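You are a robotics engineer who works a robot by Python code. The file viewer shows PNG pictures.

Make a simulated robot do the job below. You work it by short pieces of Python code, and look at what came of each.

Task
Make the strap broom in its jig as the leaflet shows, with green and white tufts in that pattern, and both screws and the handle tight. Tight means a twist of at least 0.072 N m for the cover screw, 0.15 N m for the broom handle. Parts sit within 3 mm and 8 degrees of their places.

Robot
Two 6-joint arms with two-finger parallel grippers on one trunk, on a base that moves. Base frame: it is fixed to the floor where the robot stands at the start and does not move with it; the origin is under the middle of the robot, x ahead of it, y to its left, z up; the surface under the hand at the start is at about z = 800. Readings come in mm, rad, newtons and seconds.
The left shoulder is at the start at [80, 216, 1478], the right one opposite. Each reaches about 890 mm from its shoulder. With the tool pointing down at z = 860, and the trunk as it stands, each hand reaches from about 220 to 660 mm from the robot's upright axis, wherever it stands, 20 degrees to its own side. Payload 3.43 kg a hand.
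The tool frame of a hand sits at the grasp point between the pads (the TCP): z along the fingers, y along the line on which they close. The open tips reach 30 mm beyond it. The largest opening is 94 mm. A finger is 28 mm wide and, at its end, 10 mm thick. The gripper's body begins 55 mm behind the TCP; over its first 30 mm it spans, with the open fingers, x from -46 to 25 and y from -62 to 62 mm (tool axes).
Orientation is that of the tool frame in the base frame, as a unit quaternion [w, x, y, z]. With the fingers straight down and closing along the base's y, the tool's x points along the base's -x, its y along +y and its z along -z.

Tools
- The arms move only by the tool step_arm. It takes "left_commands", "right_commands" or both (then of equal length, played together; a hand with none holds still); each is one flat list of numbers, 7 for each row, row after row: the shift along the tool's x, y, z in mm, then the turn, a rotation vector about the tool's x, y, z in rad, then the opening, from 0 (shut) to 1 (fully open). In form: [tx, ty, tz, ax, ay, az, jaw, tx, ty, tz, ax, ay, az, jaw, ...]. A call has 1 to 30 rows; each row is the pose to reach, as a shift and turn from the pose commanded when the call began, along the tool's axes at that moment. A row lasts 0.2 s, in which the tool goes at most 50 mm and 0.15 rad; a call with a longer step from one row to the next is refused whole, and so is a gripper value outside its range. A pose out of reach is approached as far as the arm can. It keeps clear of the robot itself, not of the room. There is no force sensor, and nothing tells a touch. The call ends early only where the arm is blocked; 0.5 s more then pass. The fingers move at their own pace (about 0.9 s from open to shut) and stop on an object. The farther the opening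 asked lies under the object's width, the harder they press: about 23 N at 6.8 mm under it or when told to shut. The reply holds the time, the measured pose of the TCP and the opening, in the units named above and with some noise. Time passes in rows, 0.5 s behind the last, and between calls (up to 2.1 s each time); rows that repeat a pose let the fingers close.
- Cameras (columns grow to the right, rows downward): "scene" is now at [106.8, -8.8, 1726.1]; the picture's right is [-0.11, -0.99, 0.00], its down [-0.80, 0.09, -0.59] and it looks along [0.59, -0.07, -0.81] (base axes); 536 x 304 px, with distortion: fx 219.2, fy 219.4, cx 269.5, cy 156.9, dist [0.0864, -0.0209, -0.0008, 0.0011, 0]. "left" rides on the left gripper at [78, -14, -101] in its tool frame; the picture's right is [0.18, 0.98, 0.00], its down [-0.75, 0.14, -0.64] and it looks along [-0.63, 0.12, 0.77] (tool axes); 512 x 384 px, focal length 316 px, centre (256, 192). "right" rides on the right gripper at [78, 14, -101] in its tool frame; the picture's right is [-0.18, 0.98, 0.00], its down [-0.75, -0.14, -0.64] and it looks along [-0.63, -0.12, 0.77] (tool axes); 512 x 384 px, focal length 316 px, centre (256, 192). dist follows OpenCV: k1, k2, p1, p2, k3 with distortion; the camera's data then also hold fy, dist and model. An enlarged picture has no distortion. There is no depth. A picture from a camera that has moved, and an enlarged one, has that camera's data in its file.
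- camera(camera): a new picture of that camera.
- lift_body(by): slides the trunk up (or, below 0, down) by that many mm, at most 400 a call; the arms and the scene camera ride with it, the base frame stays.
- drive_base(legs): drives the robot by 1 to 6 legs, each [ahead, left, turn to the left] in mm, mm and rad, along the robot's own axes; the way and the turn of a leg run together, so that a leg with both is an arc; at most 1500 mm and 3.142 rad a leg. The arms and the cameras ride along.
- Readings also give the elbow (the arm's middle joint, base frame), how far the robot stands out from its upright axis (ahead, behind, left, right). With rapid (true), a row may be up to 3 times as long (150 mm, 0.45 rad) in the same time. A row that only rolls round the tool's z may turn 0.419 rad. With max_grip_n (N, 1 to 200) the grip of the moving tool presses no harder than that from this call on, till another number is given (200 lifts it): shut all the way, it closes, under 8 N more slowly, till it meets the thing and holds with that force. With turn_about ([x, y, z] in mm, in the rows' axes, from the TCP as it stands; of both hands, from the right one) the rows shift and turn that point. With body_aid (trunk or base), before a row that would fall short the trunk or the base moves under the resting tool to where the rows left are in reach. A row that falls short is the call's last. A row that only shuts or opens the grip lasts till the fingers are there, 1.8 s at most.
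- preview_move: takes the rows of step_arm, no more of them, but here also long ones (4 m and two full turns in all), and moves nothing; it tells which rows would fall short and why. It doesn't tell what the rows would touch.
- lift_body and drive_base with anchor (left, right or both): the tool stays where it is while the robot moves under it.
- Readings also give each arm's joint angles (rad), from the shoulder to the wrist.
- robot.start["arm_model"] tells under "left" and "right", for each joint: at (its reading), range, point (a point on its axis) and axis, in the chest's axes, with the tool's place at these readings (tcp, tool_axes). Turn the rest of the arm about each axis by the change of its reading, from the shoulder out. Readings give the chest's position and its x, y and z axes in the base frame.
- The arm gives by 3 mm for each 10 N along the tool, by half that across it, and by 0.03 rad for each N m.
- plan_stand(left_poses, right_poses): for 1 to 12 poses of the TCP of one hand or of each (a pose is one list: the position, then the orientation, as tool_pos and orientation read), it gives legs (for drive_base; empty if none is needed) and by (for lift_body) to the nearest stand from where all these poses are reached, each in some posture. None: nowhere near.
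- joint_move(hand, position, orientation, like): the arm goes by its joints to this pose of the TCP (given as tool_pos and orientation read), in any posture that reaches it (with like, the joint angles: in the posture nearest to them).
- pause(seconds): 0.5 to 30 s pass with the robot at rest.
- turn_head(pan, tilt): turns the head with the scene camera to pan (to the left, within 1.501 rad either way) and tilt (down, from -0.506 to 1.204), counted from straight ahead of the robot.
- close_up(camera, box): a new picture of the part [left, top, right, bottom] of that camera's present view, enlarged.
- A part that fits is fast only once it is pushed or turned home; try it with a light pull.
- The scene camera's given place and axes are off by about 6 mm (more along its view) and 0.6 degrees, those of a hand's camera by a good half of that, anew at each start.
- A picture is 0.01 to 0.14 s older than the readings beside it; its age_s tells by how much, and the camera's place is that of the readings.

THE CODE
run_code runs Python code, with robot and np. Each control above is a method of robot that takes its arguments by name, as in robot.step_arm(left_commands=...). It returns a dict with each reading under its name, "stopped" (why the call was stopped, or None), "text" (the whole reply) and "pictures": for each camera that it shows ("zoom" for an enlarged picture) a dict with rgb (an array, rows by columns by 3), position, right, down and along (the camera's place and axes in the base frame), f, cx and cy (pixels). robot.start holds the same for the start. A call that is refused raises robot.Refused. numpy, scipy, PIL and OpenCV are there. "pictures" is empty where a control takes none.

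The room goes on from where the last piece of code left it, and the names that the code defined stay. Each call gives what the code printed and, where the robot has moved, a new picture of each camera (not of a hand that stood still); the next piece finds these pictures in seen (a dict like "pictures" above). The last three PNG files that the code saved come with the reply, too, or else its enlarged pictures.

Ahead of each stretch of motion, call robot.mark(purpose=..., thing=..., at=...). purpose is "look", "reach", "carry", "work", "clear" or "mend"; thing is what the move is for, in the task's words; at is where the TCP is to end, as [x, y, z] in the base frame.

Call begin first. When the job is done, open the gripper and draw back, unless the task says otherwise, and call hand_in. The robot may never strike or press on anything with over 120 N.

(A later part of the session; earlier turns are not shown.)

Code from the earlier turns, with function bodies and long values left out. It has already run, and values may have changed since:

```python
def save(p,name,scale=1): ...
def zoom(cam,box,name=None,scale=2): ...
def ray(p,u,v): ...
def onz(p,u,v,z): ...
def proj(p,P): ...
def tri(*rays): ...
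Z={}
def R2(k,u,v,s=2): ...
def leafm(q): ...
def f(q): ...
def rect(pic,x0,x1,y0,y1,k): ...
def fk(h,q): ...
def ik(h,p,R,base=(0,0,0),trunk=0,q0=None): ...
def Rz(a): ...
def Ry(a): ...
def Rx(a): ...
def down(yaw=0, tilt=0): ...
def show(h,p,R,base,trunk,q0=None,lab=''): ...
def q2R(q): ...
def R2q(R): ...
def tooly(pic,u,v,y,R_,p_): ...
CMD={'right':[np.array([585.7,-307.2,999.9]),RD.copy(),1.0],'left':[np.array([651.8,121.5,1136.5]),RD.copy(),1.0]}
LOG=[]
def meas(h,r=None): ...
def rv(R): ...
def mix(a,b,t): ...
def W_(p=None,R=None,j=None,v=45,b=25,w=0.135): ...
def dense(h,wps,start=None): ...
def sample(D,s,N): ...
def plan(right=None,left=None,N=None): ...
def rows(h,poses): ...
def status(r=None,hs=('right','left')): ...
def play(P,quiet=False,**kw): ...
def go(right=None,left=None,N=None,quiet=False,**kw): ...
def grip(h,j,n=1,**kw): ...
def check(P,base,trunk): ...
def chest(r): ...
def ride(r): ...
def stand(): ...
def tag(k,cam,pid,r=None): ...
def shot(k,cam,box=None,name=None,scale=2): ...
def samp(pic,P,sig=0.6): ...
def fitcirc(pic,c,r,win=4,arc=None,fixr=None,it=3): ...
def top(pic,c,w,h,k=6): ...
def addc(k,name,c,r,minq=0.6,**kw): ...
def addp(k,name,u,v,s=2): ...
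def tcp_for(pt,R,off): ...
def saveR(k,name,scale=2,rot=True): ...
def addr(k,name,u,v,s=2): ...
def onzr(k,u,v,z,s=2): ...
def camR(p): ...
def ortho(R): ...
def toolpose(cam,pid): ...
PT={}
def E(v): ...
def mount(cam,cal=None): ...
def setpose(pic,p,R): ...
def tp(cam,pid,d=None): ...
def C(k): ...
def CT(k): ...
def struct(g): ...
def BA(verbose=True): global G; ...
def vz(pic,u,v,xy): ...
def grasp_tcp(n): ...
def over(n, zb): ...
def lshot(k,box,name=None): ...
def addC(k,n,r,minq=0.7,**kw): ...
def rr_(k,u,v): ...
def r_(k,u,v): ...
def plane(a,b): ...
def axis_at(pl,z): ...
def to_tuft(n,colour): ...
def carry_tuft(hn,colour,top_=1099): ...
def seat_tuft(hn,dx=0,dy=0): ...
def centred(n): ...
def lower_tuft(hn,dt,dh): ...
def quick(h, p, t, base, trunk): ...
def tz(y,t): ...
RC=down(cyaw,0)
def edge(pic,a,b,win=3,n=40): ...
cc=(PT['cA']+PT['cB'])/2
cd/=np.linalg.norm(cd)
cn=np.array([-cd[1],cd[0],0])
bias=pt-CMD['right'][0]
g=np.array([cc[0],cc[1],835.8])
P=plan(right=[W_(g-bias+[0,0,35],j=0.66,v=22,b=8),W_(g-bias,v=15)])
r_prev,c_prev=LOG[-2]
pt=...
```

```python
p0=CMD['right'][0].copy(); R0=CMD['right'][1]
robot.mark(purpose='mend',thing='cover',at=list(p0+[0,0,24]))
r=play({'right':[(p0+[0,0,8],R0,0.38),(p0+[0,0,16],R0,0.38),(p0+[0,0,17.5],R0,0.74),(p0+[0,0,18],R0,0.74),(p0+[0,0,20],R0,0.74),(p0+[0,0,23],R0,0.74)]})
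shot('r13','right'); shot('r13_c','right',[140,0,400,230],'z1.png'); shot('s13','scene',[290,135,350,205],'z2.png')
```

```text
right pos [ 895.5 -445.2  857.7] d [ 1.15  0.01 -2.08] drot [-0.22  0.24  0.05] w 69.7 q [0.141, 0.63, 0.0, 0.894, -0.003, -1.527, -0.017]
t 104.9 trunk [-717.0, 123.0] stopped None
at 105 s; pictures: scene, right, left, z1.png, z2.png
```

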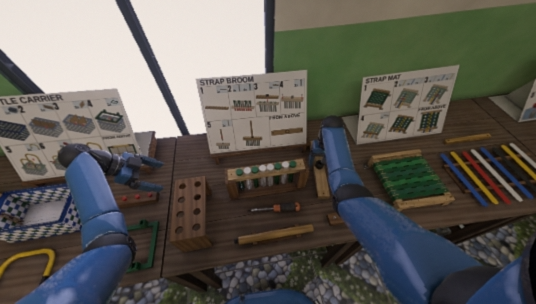

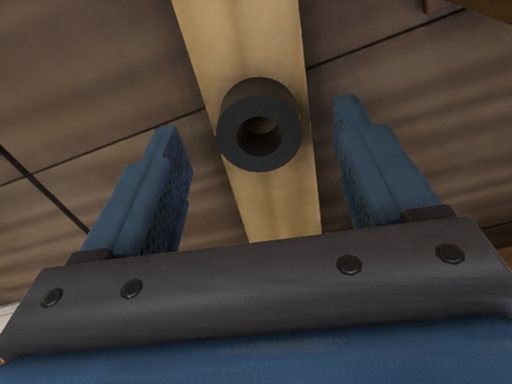

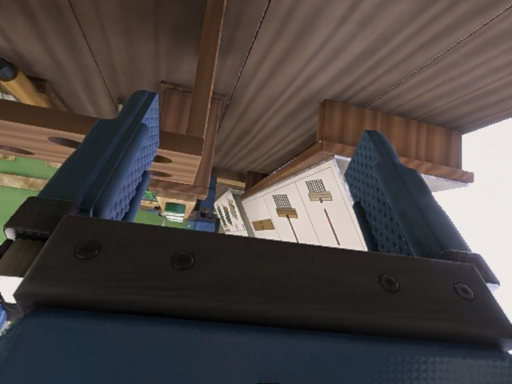

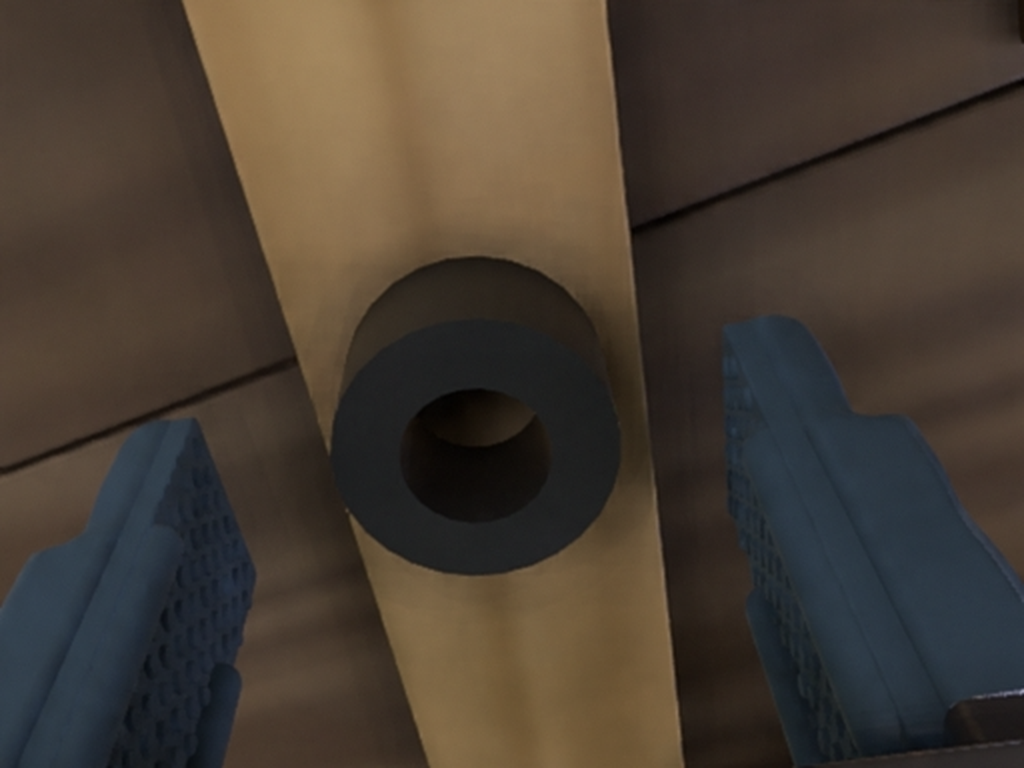

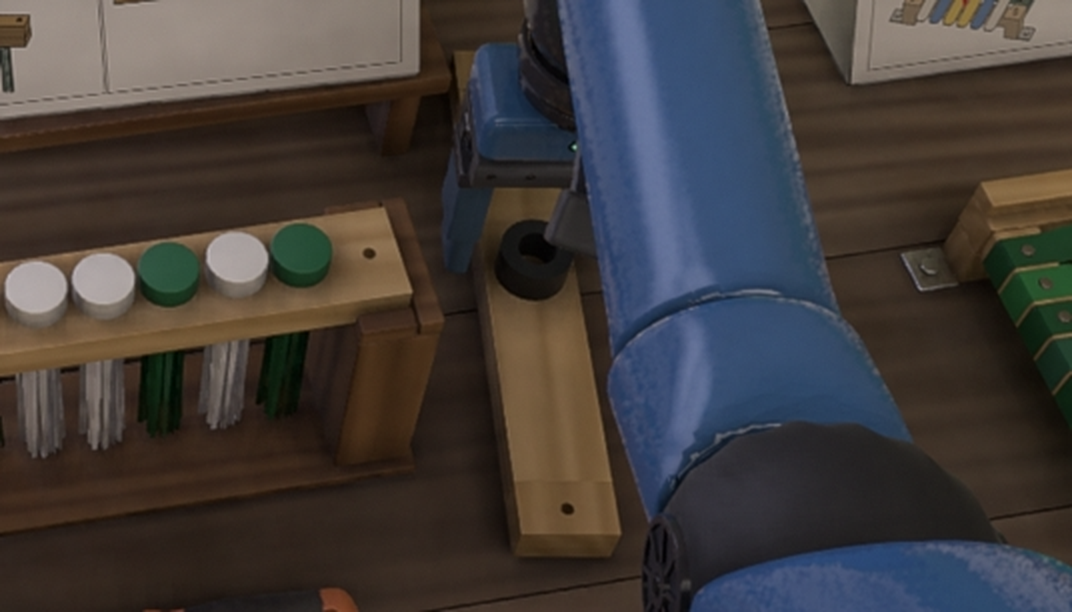

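```python
def cover_pose(k,uv,zt=822.3,spans=((-45,-20),(22,60))):
    pic=C(k); o=fitcirc(pic,onz(pic,uv[0]/2,uv[1]/2,zt+19.9),9.35,win=2); pt,Rt=tp('right',Z[k]['pid'])
    c=o[0]*[1,1,0]+[0,0,zt]; d=-Rt[:,0]*[1,1,0]; d/=np.linalg.norm(d)
    for it in range(2):
        n=np.array([-d[1],d[0],0]); T=[];Wd=[]
        for sg in (1,-1):
            for a,b in spans:
                w,q,m=edge(pic,c+sg*23*n+a*d,c+sg*23*n+b*d,win=3 if it==0 else 1.2)
                if q>0.7: T+=[a,b];Wd+=list(w)
                if it==1: print('  edge',sg,a,b,w,q)
        sl,of=np.polyfit(T,Wd,1); d=Rz(np.degrees(sl))@d
    print(k,'socket',o[0],'r %.2f q %.2f'%o[1:],'heading %.2f'%np.degrees(np.arctan2(d[1],d[0])),'edge off %.2f'%of,'| in tool',Rt.T@(o[0]-pt),np.round(Rt.T@d,4).tolist())
    return o[0],d,pt,Rt
sk,cd,pt,Rt=cover_pose('r13_c',(475,455)); print(pt-CMD['right'][0]); print('cA',onz(C('s13'),567/2,509/2,822.4))
```

```text
edge 1 -45 -20 [ 0.02 -0.03] 1.0
  edge 1 22 60 [0.04 0.04] 1.0
  edge -1 -45 -20 [0.23 0.21] 1.0
  edge -1 22 60 [0.19 0.13] 1.0
r13_c socket [ 887.42 -441.4   842.2 ] r 9.37 q 0.98 heading -5.92 edge off 0.10 | in tool [ 8.82  2.53 15.31] [-0.9999, 0.0157, -0.0039]
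[ 1.6   0.31 -2.3 ]
cA [ 754.94 -427.84  822.4 ]
at 105 s; pictures: none, as the robot has not moved
```

```python
bias=np.array([1.5,0.3,-1.9]); RC=down(-5.95,0)
g=np.array([sk[0],sk[1],835.8]); p0=CMD['right'][0].copy()
robot.mark(purpose='mend',thing='cover',at=list(g))
r=go(right=[W_(g-bias+[0,0,20],RC,v=9,b=5),W_(g-bias,v=9)])
shot('r14_c','right',[140,20,400,235])
sk2,cd2,pt,Rt=cover_pose('r14_c',proj(C('r14_c'),sk)*2,spans=((-45,-20),(25,60)))
if np.linalg.norm(sk2-sk)<3 and pt[2]<838.5:
    robot.mark(purpose='reach',thing='cover',at=list(g))
    r=grip('right',0.38)
    shot('r15_c','right',[140,20,400,235],'z1.png')
    sk3,cd3,pt,Rt=cover_pose('r15_c',proj(C('r15_c'),sk)*2,spans=((-45,-20),))
```

```text
right pos [ 885.5 -441.3  834.1] d [-0.42  0.4  -3.6 ] drot [-0.23  0.01 -0.12] w 69.7 q [0.136, 0.604, 0.0, 0.867, -0.003, -1.47, -0.028]
t 106.1 trunk [-717.0, 123.0] stopped None
  edge 1 -45 -20 [-0.1  -0.07] 1.0
  edge 1 25 60 [-0.06 -0.02] 1.0
  edge -1 -45 -20 [0.3  0.27] 1.0
  edge -1 25 60 [0.24 0.34] 0.9047619047619048
r14_c socket [ 885.59 -441.1   842.2 ] r 9.36 q 0.99 heading -5.96 edge off 0.11 | in tool [ 0.1   0.2  -7.44] [-1.0, 0.0016, 0.0006]
right pos [ 885.9 -441.2  833.9] d [-0.02  0.5  -3.8 ] drot [-0.23  0.01 -0.12] w 45.4 q [0.136, 0.606, 0.0, 0.864, -0.003, -1.468, -0.028]
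t 107.1 trunk [-717.0, 123.0] stopped None
  edge 1 -45 -20 [-0.08 -0.07] 1.0
  edge -1 -45 -20 [0.33 0.32] 1.0
r15_c socket [ 885.59 -441.13  842.2 ] r 9.37 q 0.98 heading -5.92 edge off 0.13 | in tool [ 0.5   0.08 -7.64] [-1.0, 0.0024, 0.0007]
at 107 s; pictures: scene, right, z1.png
```

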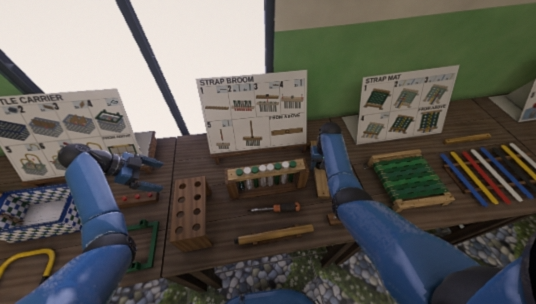

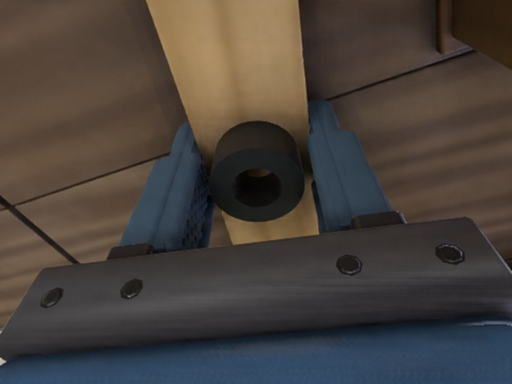

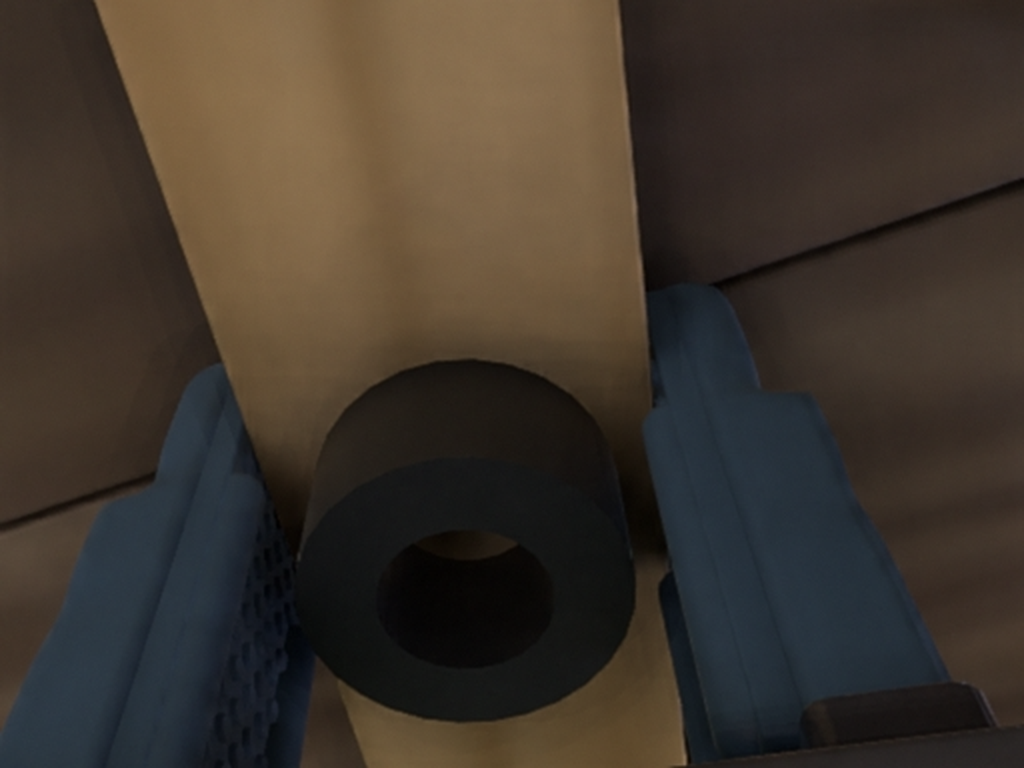

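```python
bc=(PT['sL']+PT['sR'])/2; bd=PT['sR']-PT['sL']; byaw=np.degrees(np.arctan2(bd[1],bd[0])); print(bc,byaw)
robot.mark(purpose='carry',thing='cover',at=[bc[0],bc[1],969.5])
ride(robot.lift_body(by=122))
shot('r16_c','right',[140,20,400,235]); print('socket moved px',np.abs(Z['r16_c']['rgb'][200:340,170:300].astype(float)-Z['r15_c']['rgb'][200:340,170:300]).mean())
p0=CMD['right'][0].copy(); bias=np.array([0.5,0.2,-2.5]); RCB=down(byaw,0)
P=plan(right=[W_(p0+[0,0,45],v=25,b=14),W_(np.r_[bc[:2],1000]-bias,RCB,v=35,w=0.125,b=6),W_(np.r_[bc[:2],988]-bias,v=12)])
check(P,*stand()); r=play(P)
shot('r17','right'); shot('r17_c','right',[140,20,400,235])
shot('l17','left',[235,95,355,185]); saveR('l17','z2.png'); shot('s17','scene',[222,155,322,222],'z1.png')
```

```text
[ 821.14 -204.87  934.38] -85.89061975607667
chest [ 261.2 -153.1 1506.6] yaw 0.18334586862300745 robot [265.1, -152.8, -0.002] out [672.0, 412.0, 541.0, 367.0]
right pos [ 886.3 -442.8  957.4] d [ 0.1  -1.94 -1.5 ] drot [-0.23  0.01 -0.12] w 45.3 q [0.136, 0.606, 0.0, 0.867, -0.003, -1.471, -0.028]
left pos [ 826.   198.8 1073.8] d [ 0.56 -0.2  -1.2 ] drot [-0.01  0.07  0.07] w 94.1 q [0.515, 0.525, 0.0, 1.218, 0.702, -1.925, -1.723]
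t 109.1 trunk [-839.0, 1.0] stopped None
socket moved px 1.7342490842490843
right 15 rows; worst margin 0.28 j5 at [ 830.31 -239.85 1002.71] err 0.0 max dq 0.16 end q [-0.33  0.44  0.    1.26  0.   -1.69  1.83]
right pos [ 820.6 -204.9  988. ] d [-0.04  0.17 -2.5 ] drot [-0.01  0.32  0.35] w 45.3 q [-0.323, 0.435, 0.0, 1.25, 0.0, -1.686, 1.82]
t 112.6 trunk [-839.0, 1.0] stopped None
at 113 s; pictures: scene, right, left, z2.png, z1.png
```

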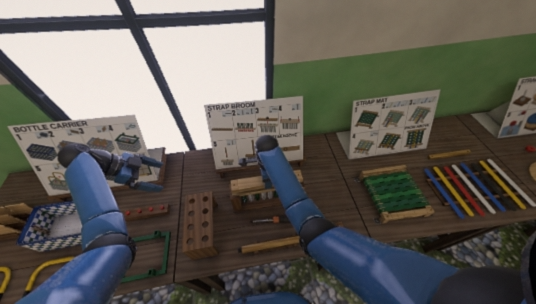

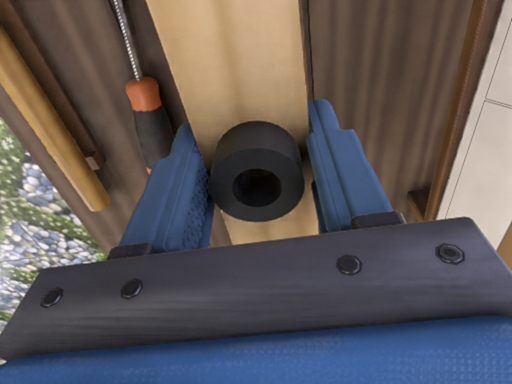

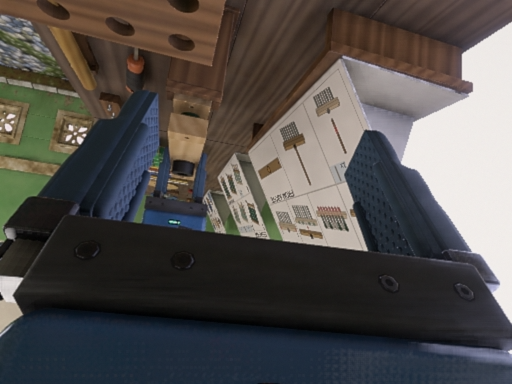

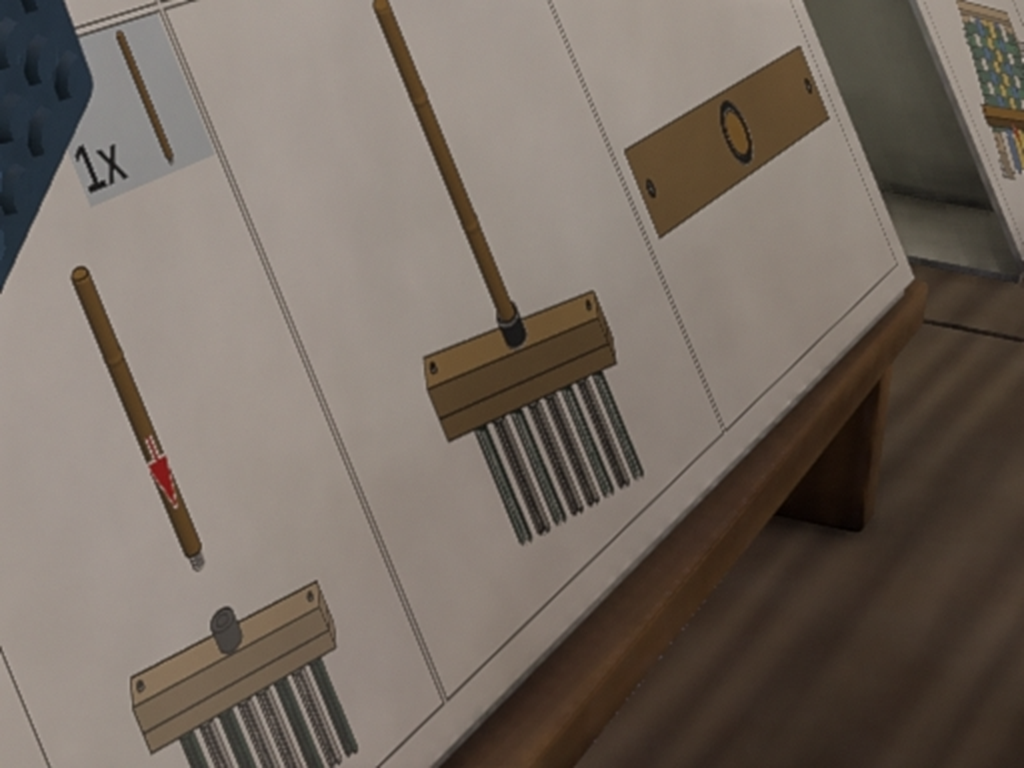

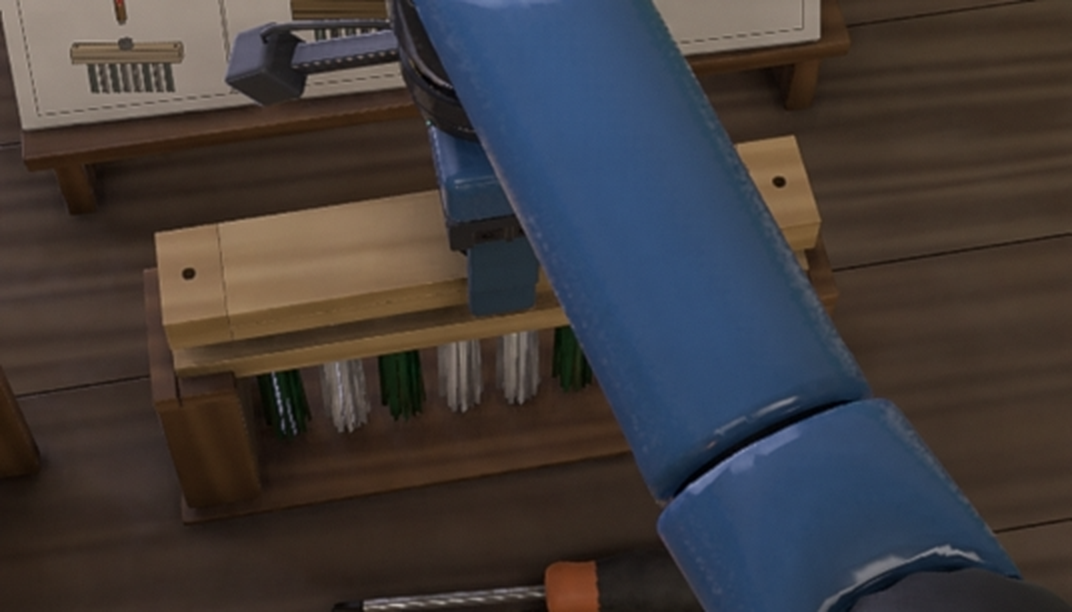

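```python
shot('l17b','left',[150,85,235,150]); saveR('l17b','z1.png')
shot('s17L','scene',[226,175,252,201],'z2.png'); shot('s17R','scene',[290,163,316,193],'z3.png')
```

```text
at 113 s; pictures: z1.png, z2.png, z3.png
```

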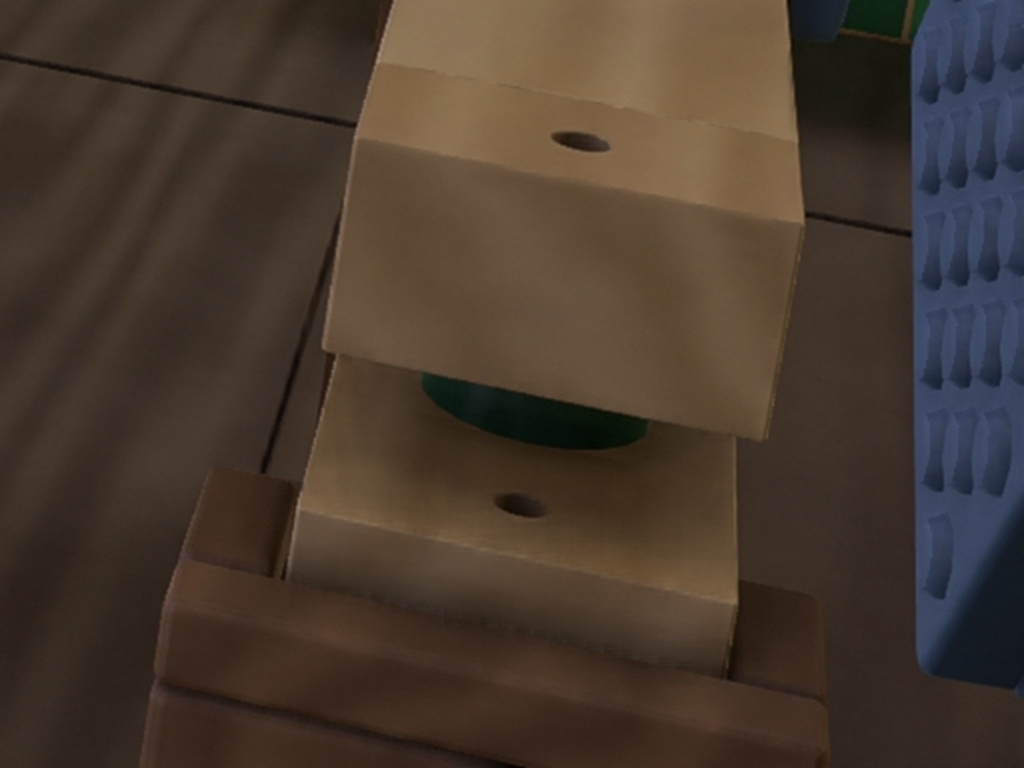

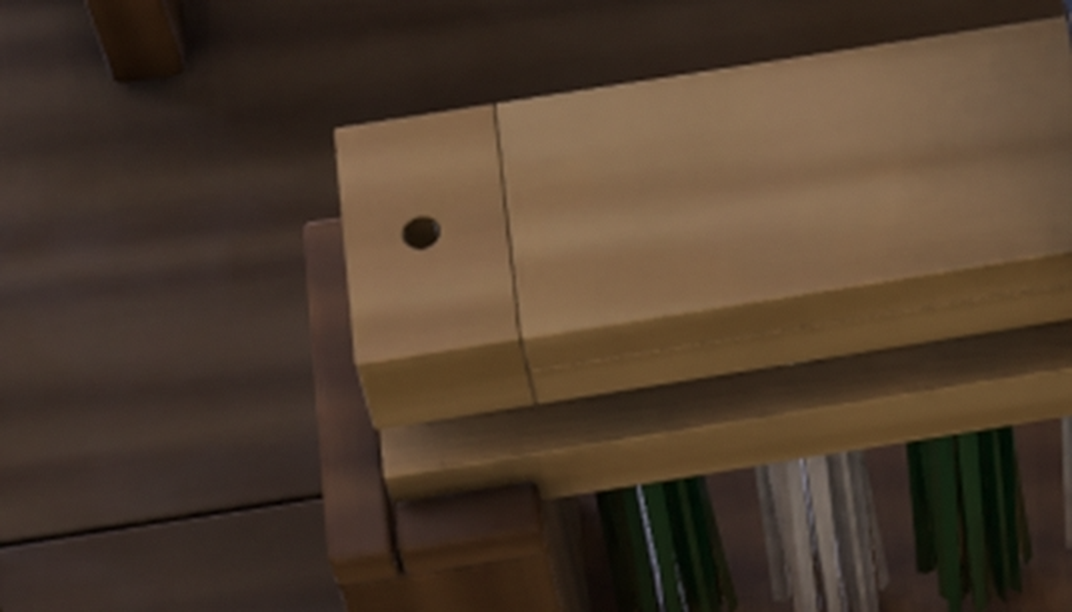

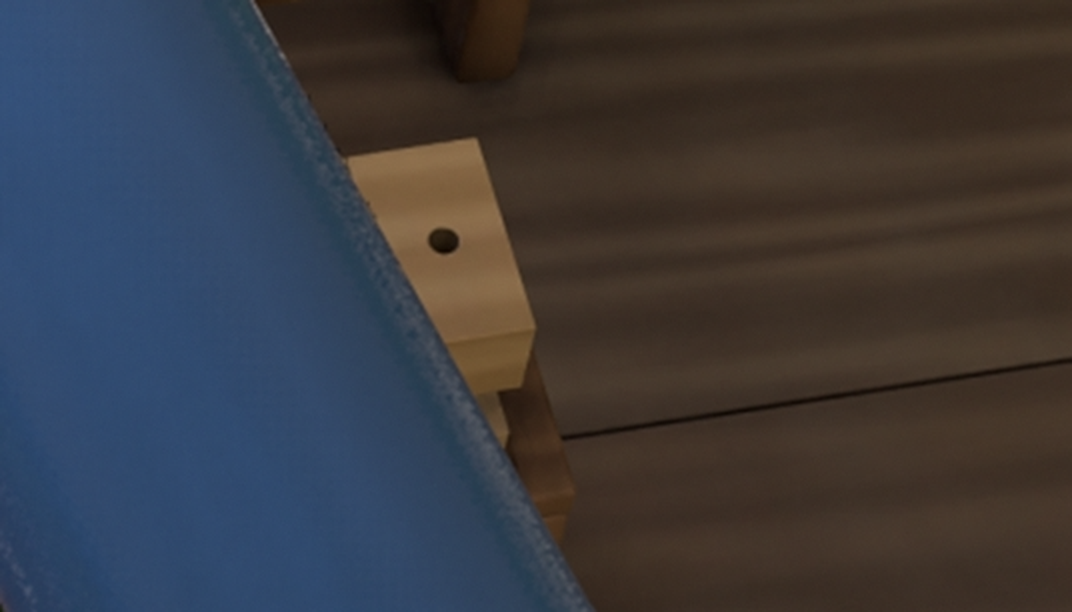

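```python
def T2(a,b): return tri(rr_('l17b',*a),r_('s17L',*b))
bn=T2((738,603),(386,479)); print('bar near-left',bn,PT['b_nl'])
for n,a,b in [('hole',(581,142),(421,232)),('top near',(804,222),(358,364)),('bot near',(765,440),(375,429)),('top far',(356,137),(335,129))]:
    P_,e=T2(a,b); print(n,P_,e,'rel bar corner',P_-bn[0])
zb=bn[0][2]
print('dimple',onzr.__name__, (lambda o,d:o+d*(zb-o[2])/d[2])(*rr_('l17b',520,505)),'far corner',(lambda o,d:o+d*(zb-o[2])/d[2])(*rr_('l17b',298,512)))
br=onz(C('s17R'),509/2,432/2,zb); print('bar near-right',br,PT['b_nr'],np.linalg.norm(br-bn[0]))
for dz in (40,41,42,43): print(dz,onz(C('s17R'),535/2,328/2,zb+dz)-br,onz(C('s17R'),521/2,387/2,zb+dz-23)-br,onz(C('s17R'),444/2,241/2,zb+dz))
print('in hand',np.abs(Z['r17_c']['rgb'][200:340,170:300].astype(float)-Z['r15_c']['rgb'][200:340,170:300]).mean())
pic=CT('r17_c')
def ontoolz(pic,u,v,z): o,d=ray(pic,u/2,v/2); return o+d*(z-o[2])/d[2]
for k in ('r15_c','r17_c'):
    o=fitcirc(CT(k),[0.5,0,-7.6],9.35,win=2); print(o, edge(CT(k),[20,23,12.3],[55,23,12.3],win=2),edge(CT(k),[20,-23,12.3],[55,-23,12.3],win=2))
```

```text
bar near-left (array([787.36, -61.68, 934.68]), array([0.64, 0.64])) [787.9  -61.77 934.16]
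hole [811.49 -72.94 976.01] [0.39 0.39] rel bar corner [ 24.13 -11.26  41.32]
top near [787.72 -62.41 976.13] [0.57 0.57] rel bar corner [ 0.36 -0.73 41.45]
bot near [787.7  -62.12 952.55] [0.53 0.53] rel bar corner [ 0.34 -0.44 17.87]
top far [833.1  -58.45 975.97] [0.46 0.46] rel bar corner [45.74  3.23 41.29]
dimple onzr [811.8  -73.25 934.68] far corner [833.26 -57.48 934.68]
bar near-right [ 809.34 -350.59  934.68] [ 808.65 -351.12  934.17] 289.75070892866177
40 [ 1.22 -0.51 40.  ] [ 0.88 -0.53 17.  ] [ 832.36 -336.69  974.68]
41 [ 0.66 -0.27 41.  ] [ 0.33 -0.3  18.  ] [ 831.77 -336.47  975.68]
42 [ 0.09 -0.03 42.  ] [-0.22 -0.06 19.  ] [ 831.17 -336.25  976.68]
43 [-0.48  0.21 43.  ] [-0.77  0.17 20.  ] [ 830.58 -336.03  977.68]
in hand 4.487380952380953
(array([ 0.47,  0.08, -7.6 ]), np.float64(9.360534838669963), np.float64(0.9777777777777777)) (array([ 0.07, -0.02]), np.float64(1.0), np.int64(33)) (array([0.41, 0.4 ]), np.float64(1.0), np.int64(40))
(array([ 0.46,  0.07, -7.6 ]), np.float64(9.351748331169102), np.float64(1.0)) (array([0.09, 0.03]), np.float64(1.0), np.int64(33)) (array([0.4, 0.4]), np.float64(1.0), np.int64(40))
at 113 s; pictures: none, as the robot has not moved
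```

```python
p0=CMD['right'][0].copy()
r=go(right=[W_(p0+[-0.2,0.4,-16.3],v=6)])
shot('l18','left',[150,85,235,150]); saveR('l18','z1.png')
shot('s18L','scene',[226,175,252,201],'z2.png'); shot('s18R','scene',[290,163,316,193],'z3.png')
```

```text
right pos [ 820.3 -205.7  971.6] d [-0.14 -1.03 -2.6 ] drot [-0.01  0.32  0.35] w 45.3 q [-0.325, 0.433, 0.0, 1.201, 0.0, -1.637, 1.82]
t 113.6 trunk [-839.0, 1.0] stopped None
at 114 s; pictures: scene, right, z1.png, z2.png, z3.png
```

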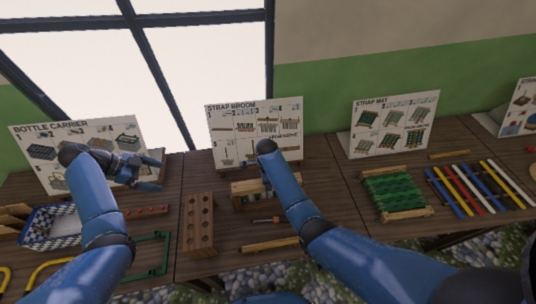

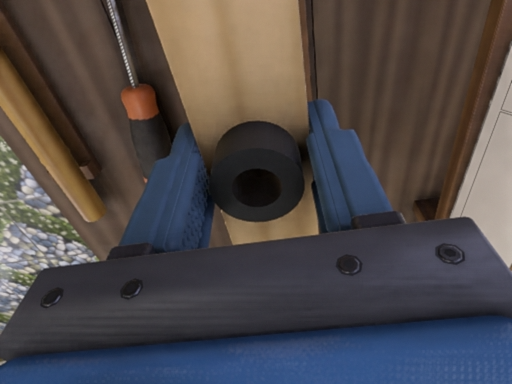

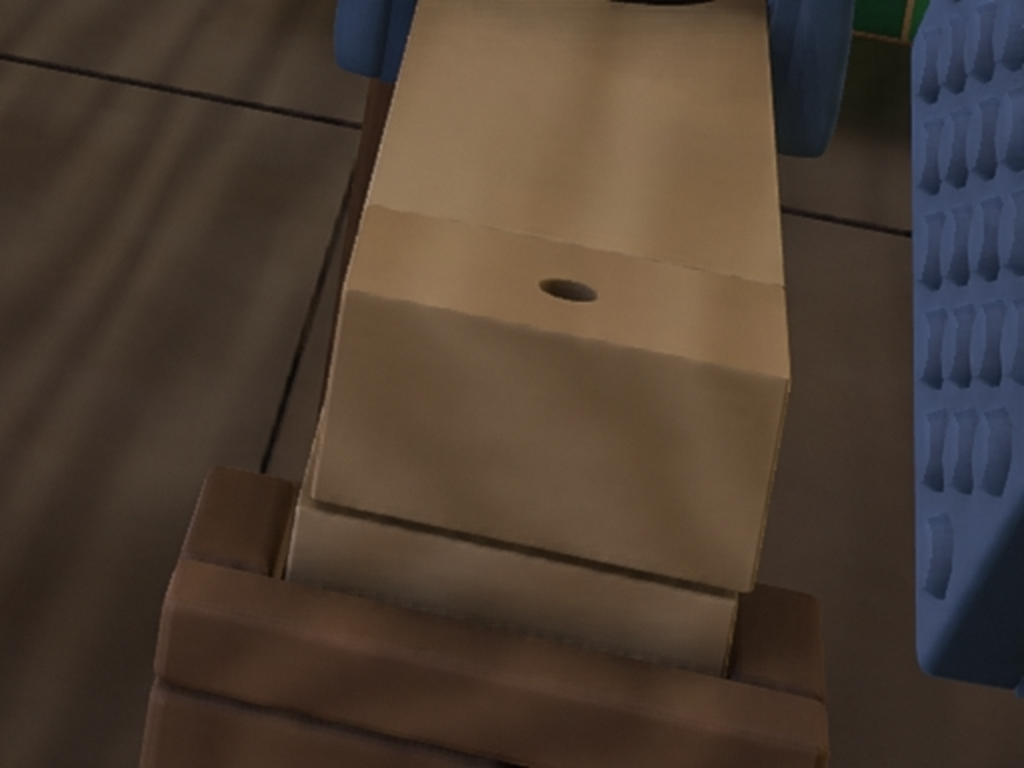

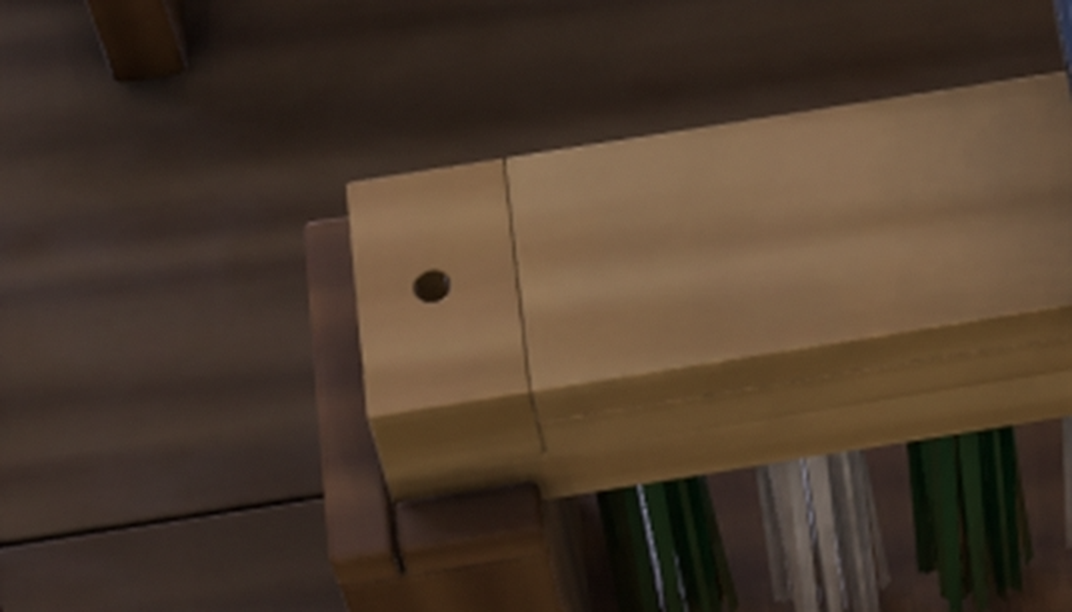

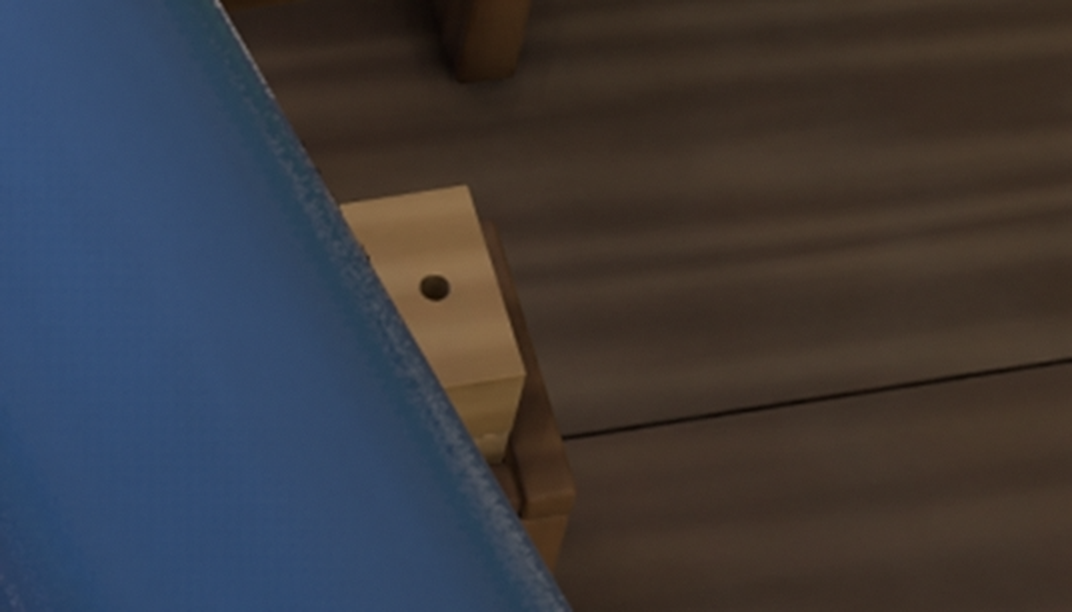

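```python
def T3(kl,ks,a,b): return tri(rr_(kl,*a),r_(ks,*b))
bn=T3('l18','s18L',(738,603),(387,479))[0]
for n,a,b in [('hole',(568,290),(432,286)),('top near',(790,378),(370,417)),('top far',(345,289),(347,183))]:
    P_,e=T3('l18','s18L',a,b); print(n,P_,e,'rel bar corner',P_-bn)
br=onz(C('s18R'),509/2,432/2,bn[2])
for dz in (24.5,25,25.5): print(dz,onz(C('s18R'),525/2,373/2,bn[2]+dz)-br)
```

```text
hole [810.15 -72.6  959.58] [0.45 0.45] rel bar corner [ 22.81 -10.94  25.02]
top near [786.33 -62.03 959.58] [0.52 0.52] rel bar corner [-1.   -0.37 25.02]
top far [831.77 -58.1  959.51] [0.38 0.38] rel bar corner [44.43  3.57 24.95]
24.5 [-0.13 -0.2  24.5 ]
25 [-0.41 -0.08 25.  ]
25.5 [-0.68  0.03 25.5 ]
at 114 s; pictures: none, as the robot has not moved
```

```python
p0=CMD['right'][0].copy(); R1=Rz(-0.17)@CMD['right'][1]
r=play({'right':[(p0+[0.8,0.15,-0.2],R1,0.38),(p0+[0.8,0.15,-1.0],R1,0.38),(p0+[0.8,0.15,-2.8],R1,0.38)]})
shot('l19','left',[150,85,235,150]); saveR('l19','z1.png')
shot('s19L','scene',[226,175,252,201],'z2.png'); shot('s19R','scene',[290,163,316,193],'z3.png')
```

```text
right pos [ 821.7 -205.9  971.6] d [ 0.46 -1.38  0.2 ] drot [-0.17  0.16  0.03] w 45.3 q [-0.323, 0.442, 0.0, 1.183, 0.0, -1.628, 1.829]
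t 114.5 trunk [-839.0, 1.0] stopped None
at 115 s; pictures: scene, z1.png, z2.png, z3.png
```

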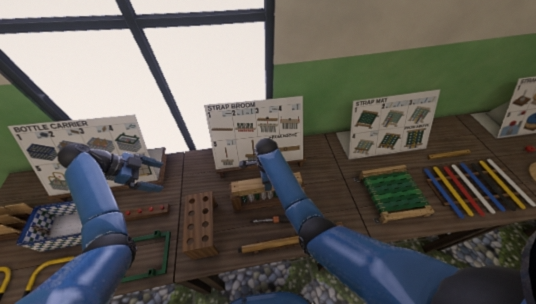

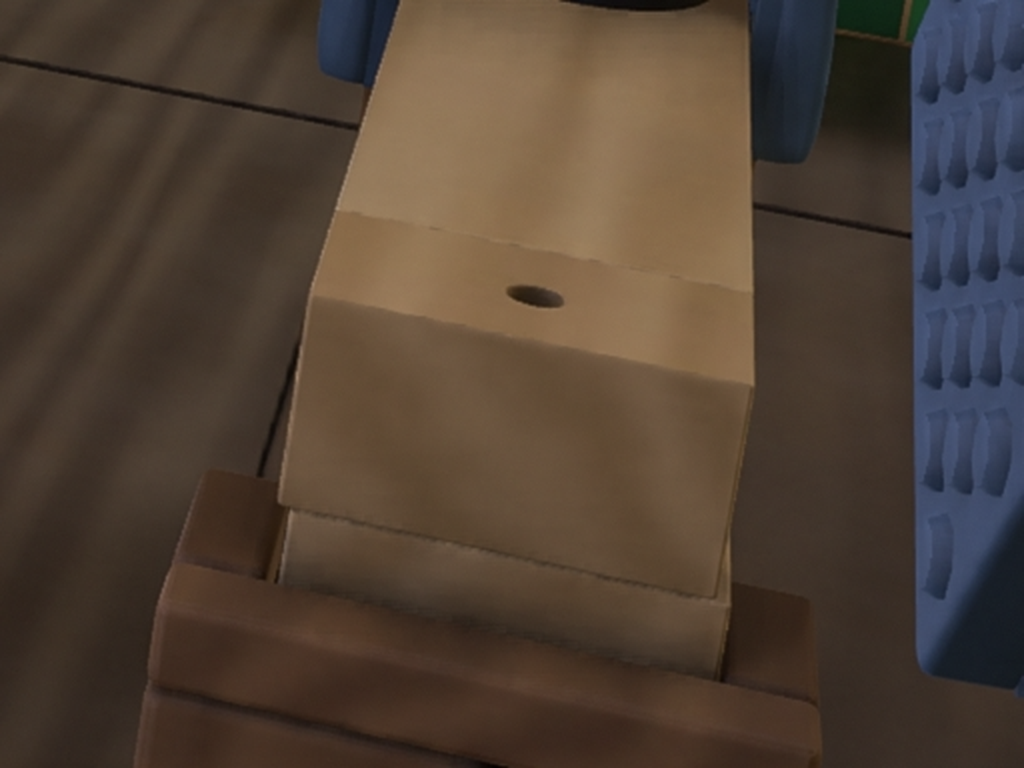

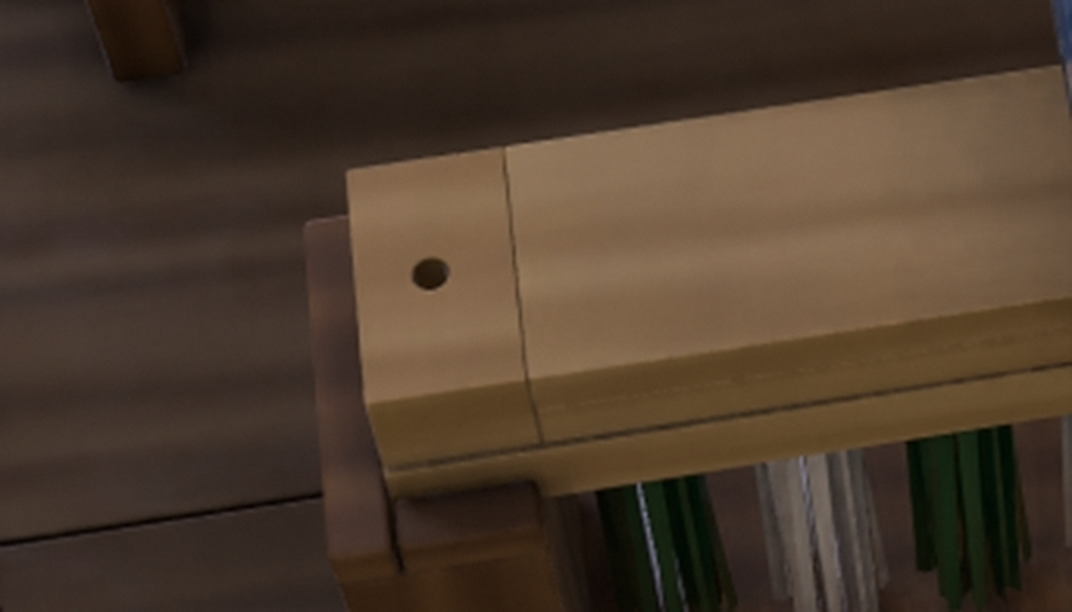

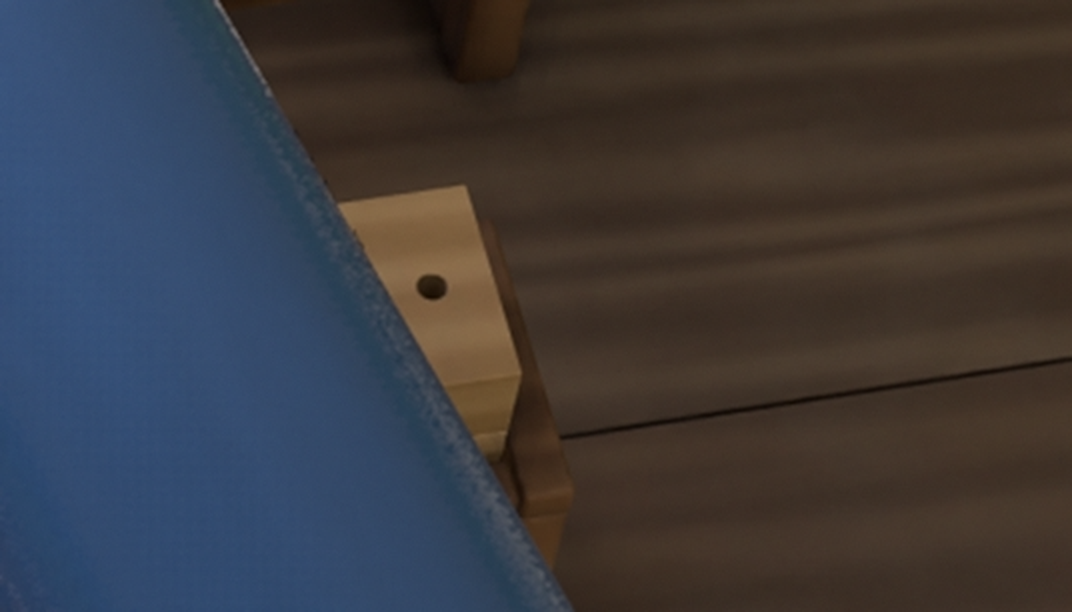

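```python
p0=CMD['right'][0].copy(); R1=Rz(0.33)@CMD['right'][1]
r=play({'right':[(p0+[-0.6,0,1.3],R1,0.38),(p0+[-0.6,0,1.3],R1,0.38)]})
shot('l20','left',[150,85,235,150]); saveR('l20','z1.png')
shot('s20L','scene',[226,175,252,201],'z2.png'); shot('s20R','scene',[290,163,316,193],'z3.png')
```

```text
right pos [ 821.2 -204.5  971.1] d [ 0.56  0.02 -1.6 ] drot [-0.17  0.16  0.03] w 45.3 q [-0.325, 0.438, 0.0, 1.192, 0.0, -1.632, 1.824]
t 115.0 trunk [-839.0, 1.0] stopped None
at 115 s; pictures: scene, z1.png, z2.png, z3.png
```

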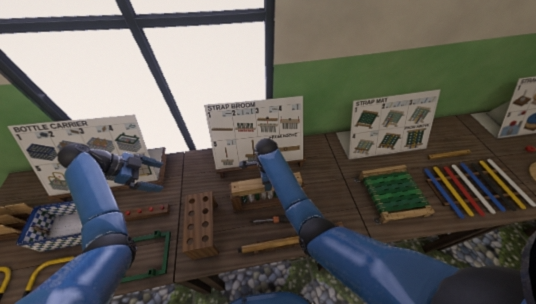

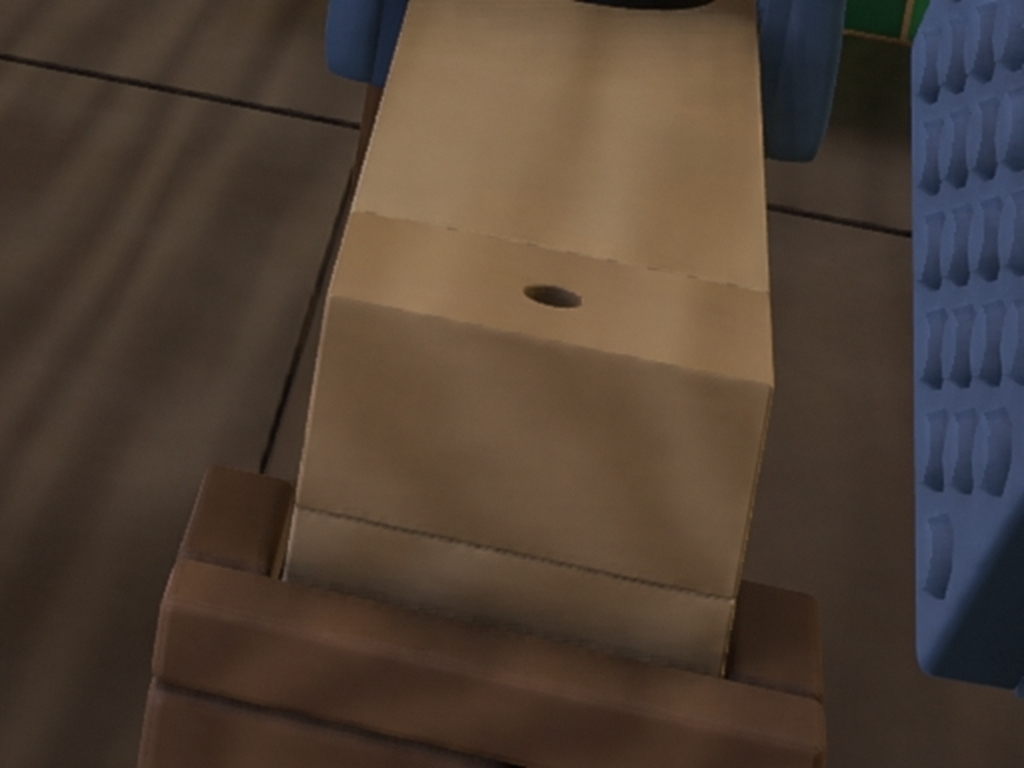

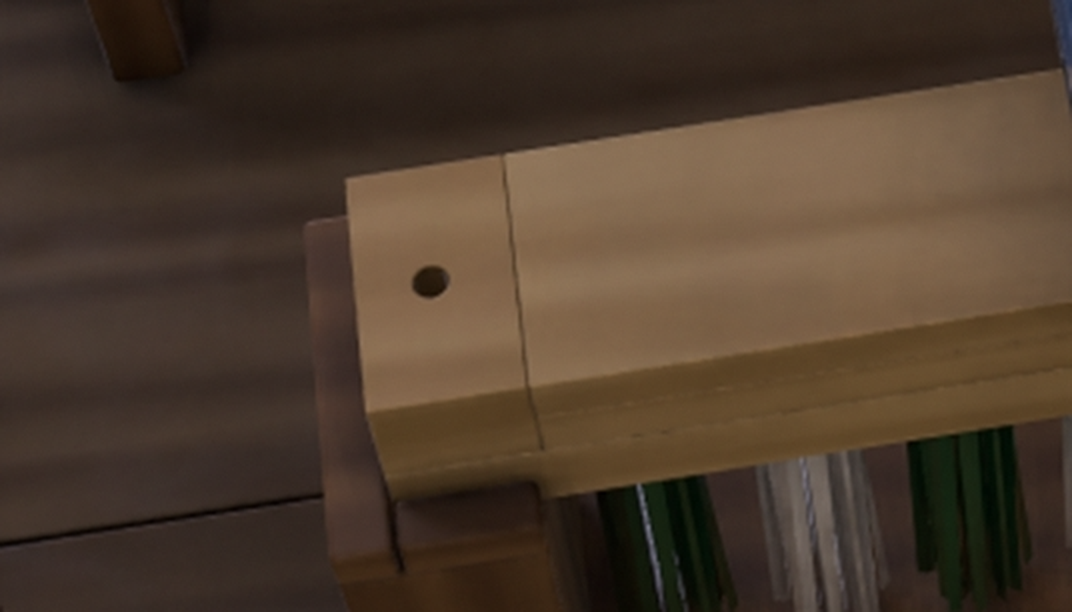

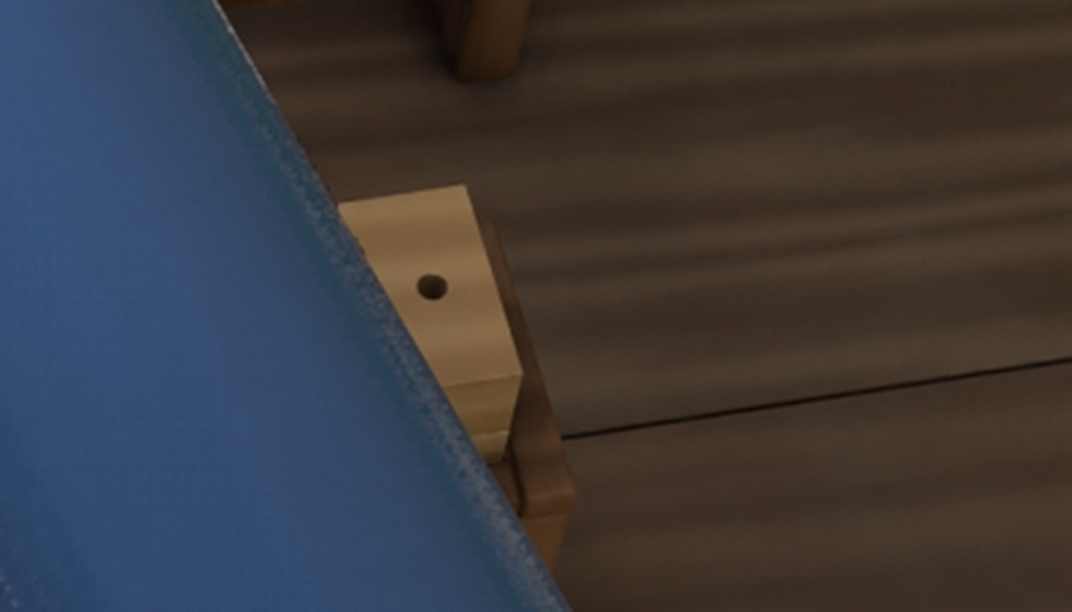

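```python
p0=CMD['right'][0].copy()
robot.mark(purpose='clear',thing='cover',at=list(p0+[0,0,55]))
grip('right',0.66,quiet=True)
RS=down(0,0); bias=np.array([0.5,-0.2,-2.0])
hov=np.array([646.5,-437,892.])
robot.mark(purpose='reach',thing='first screw',at=list(hov))
P=plan(right=[W_(p0+[0,0,58],v=28,b=16),W_([700,-370,1005],down(-30,0),0.4,b=70),W_(hov-bias+[0,0,25],RS,0.3,b=12),W_(hov-bias,v=20)])
check(P,*stand()); r=play(P)
shot('r21','right'); shot('r21_s','right',[215,65,300,129],'z1.png'); shot('r21_w','right',[100,0,400,225])
shot('l21','left',[150,85,235,150]); saveR('l21','z2.png'); shot('s21','scene',[222,155,322,222],'z3.png')
```

```text
right 15 rows; worst margin 0.12 j5 at [ 741.91 -312.52 1013.93] err 0.0 max dq 0.19 end q [ 0.22 -0.12  0.    1.66  0.   -1.55 -0.22]
right pos [ 645.1 -438.8  890.6] d [-0.9 -2.  -3.4] drot [-0.23  0.    0.  ] w 28.8 q [0.23, -0.115, 0.0, 1.658, -0.003, -1.538, -0.229]
t 119.4 trunk [-839.0, 1.0] stopped None
at 119 s; pictures: scene, right, z1.png, z2.png, z3.png
```

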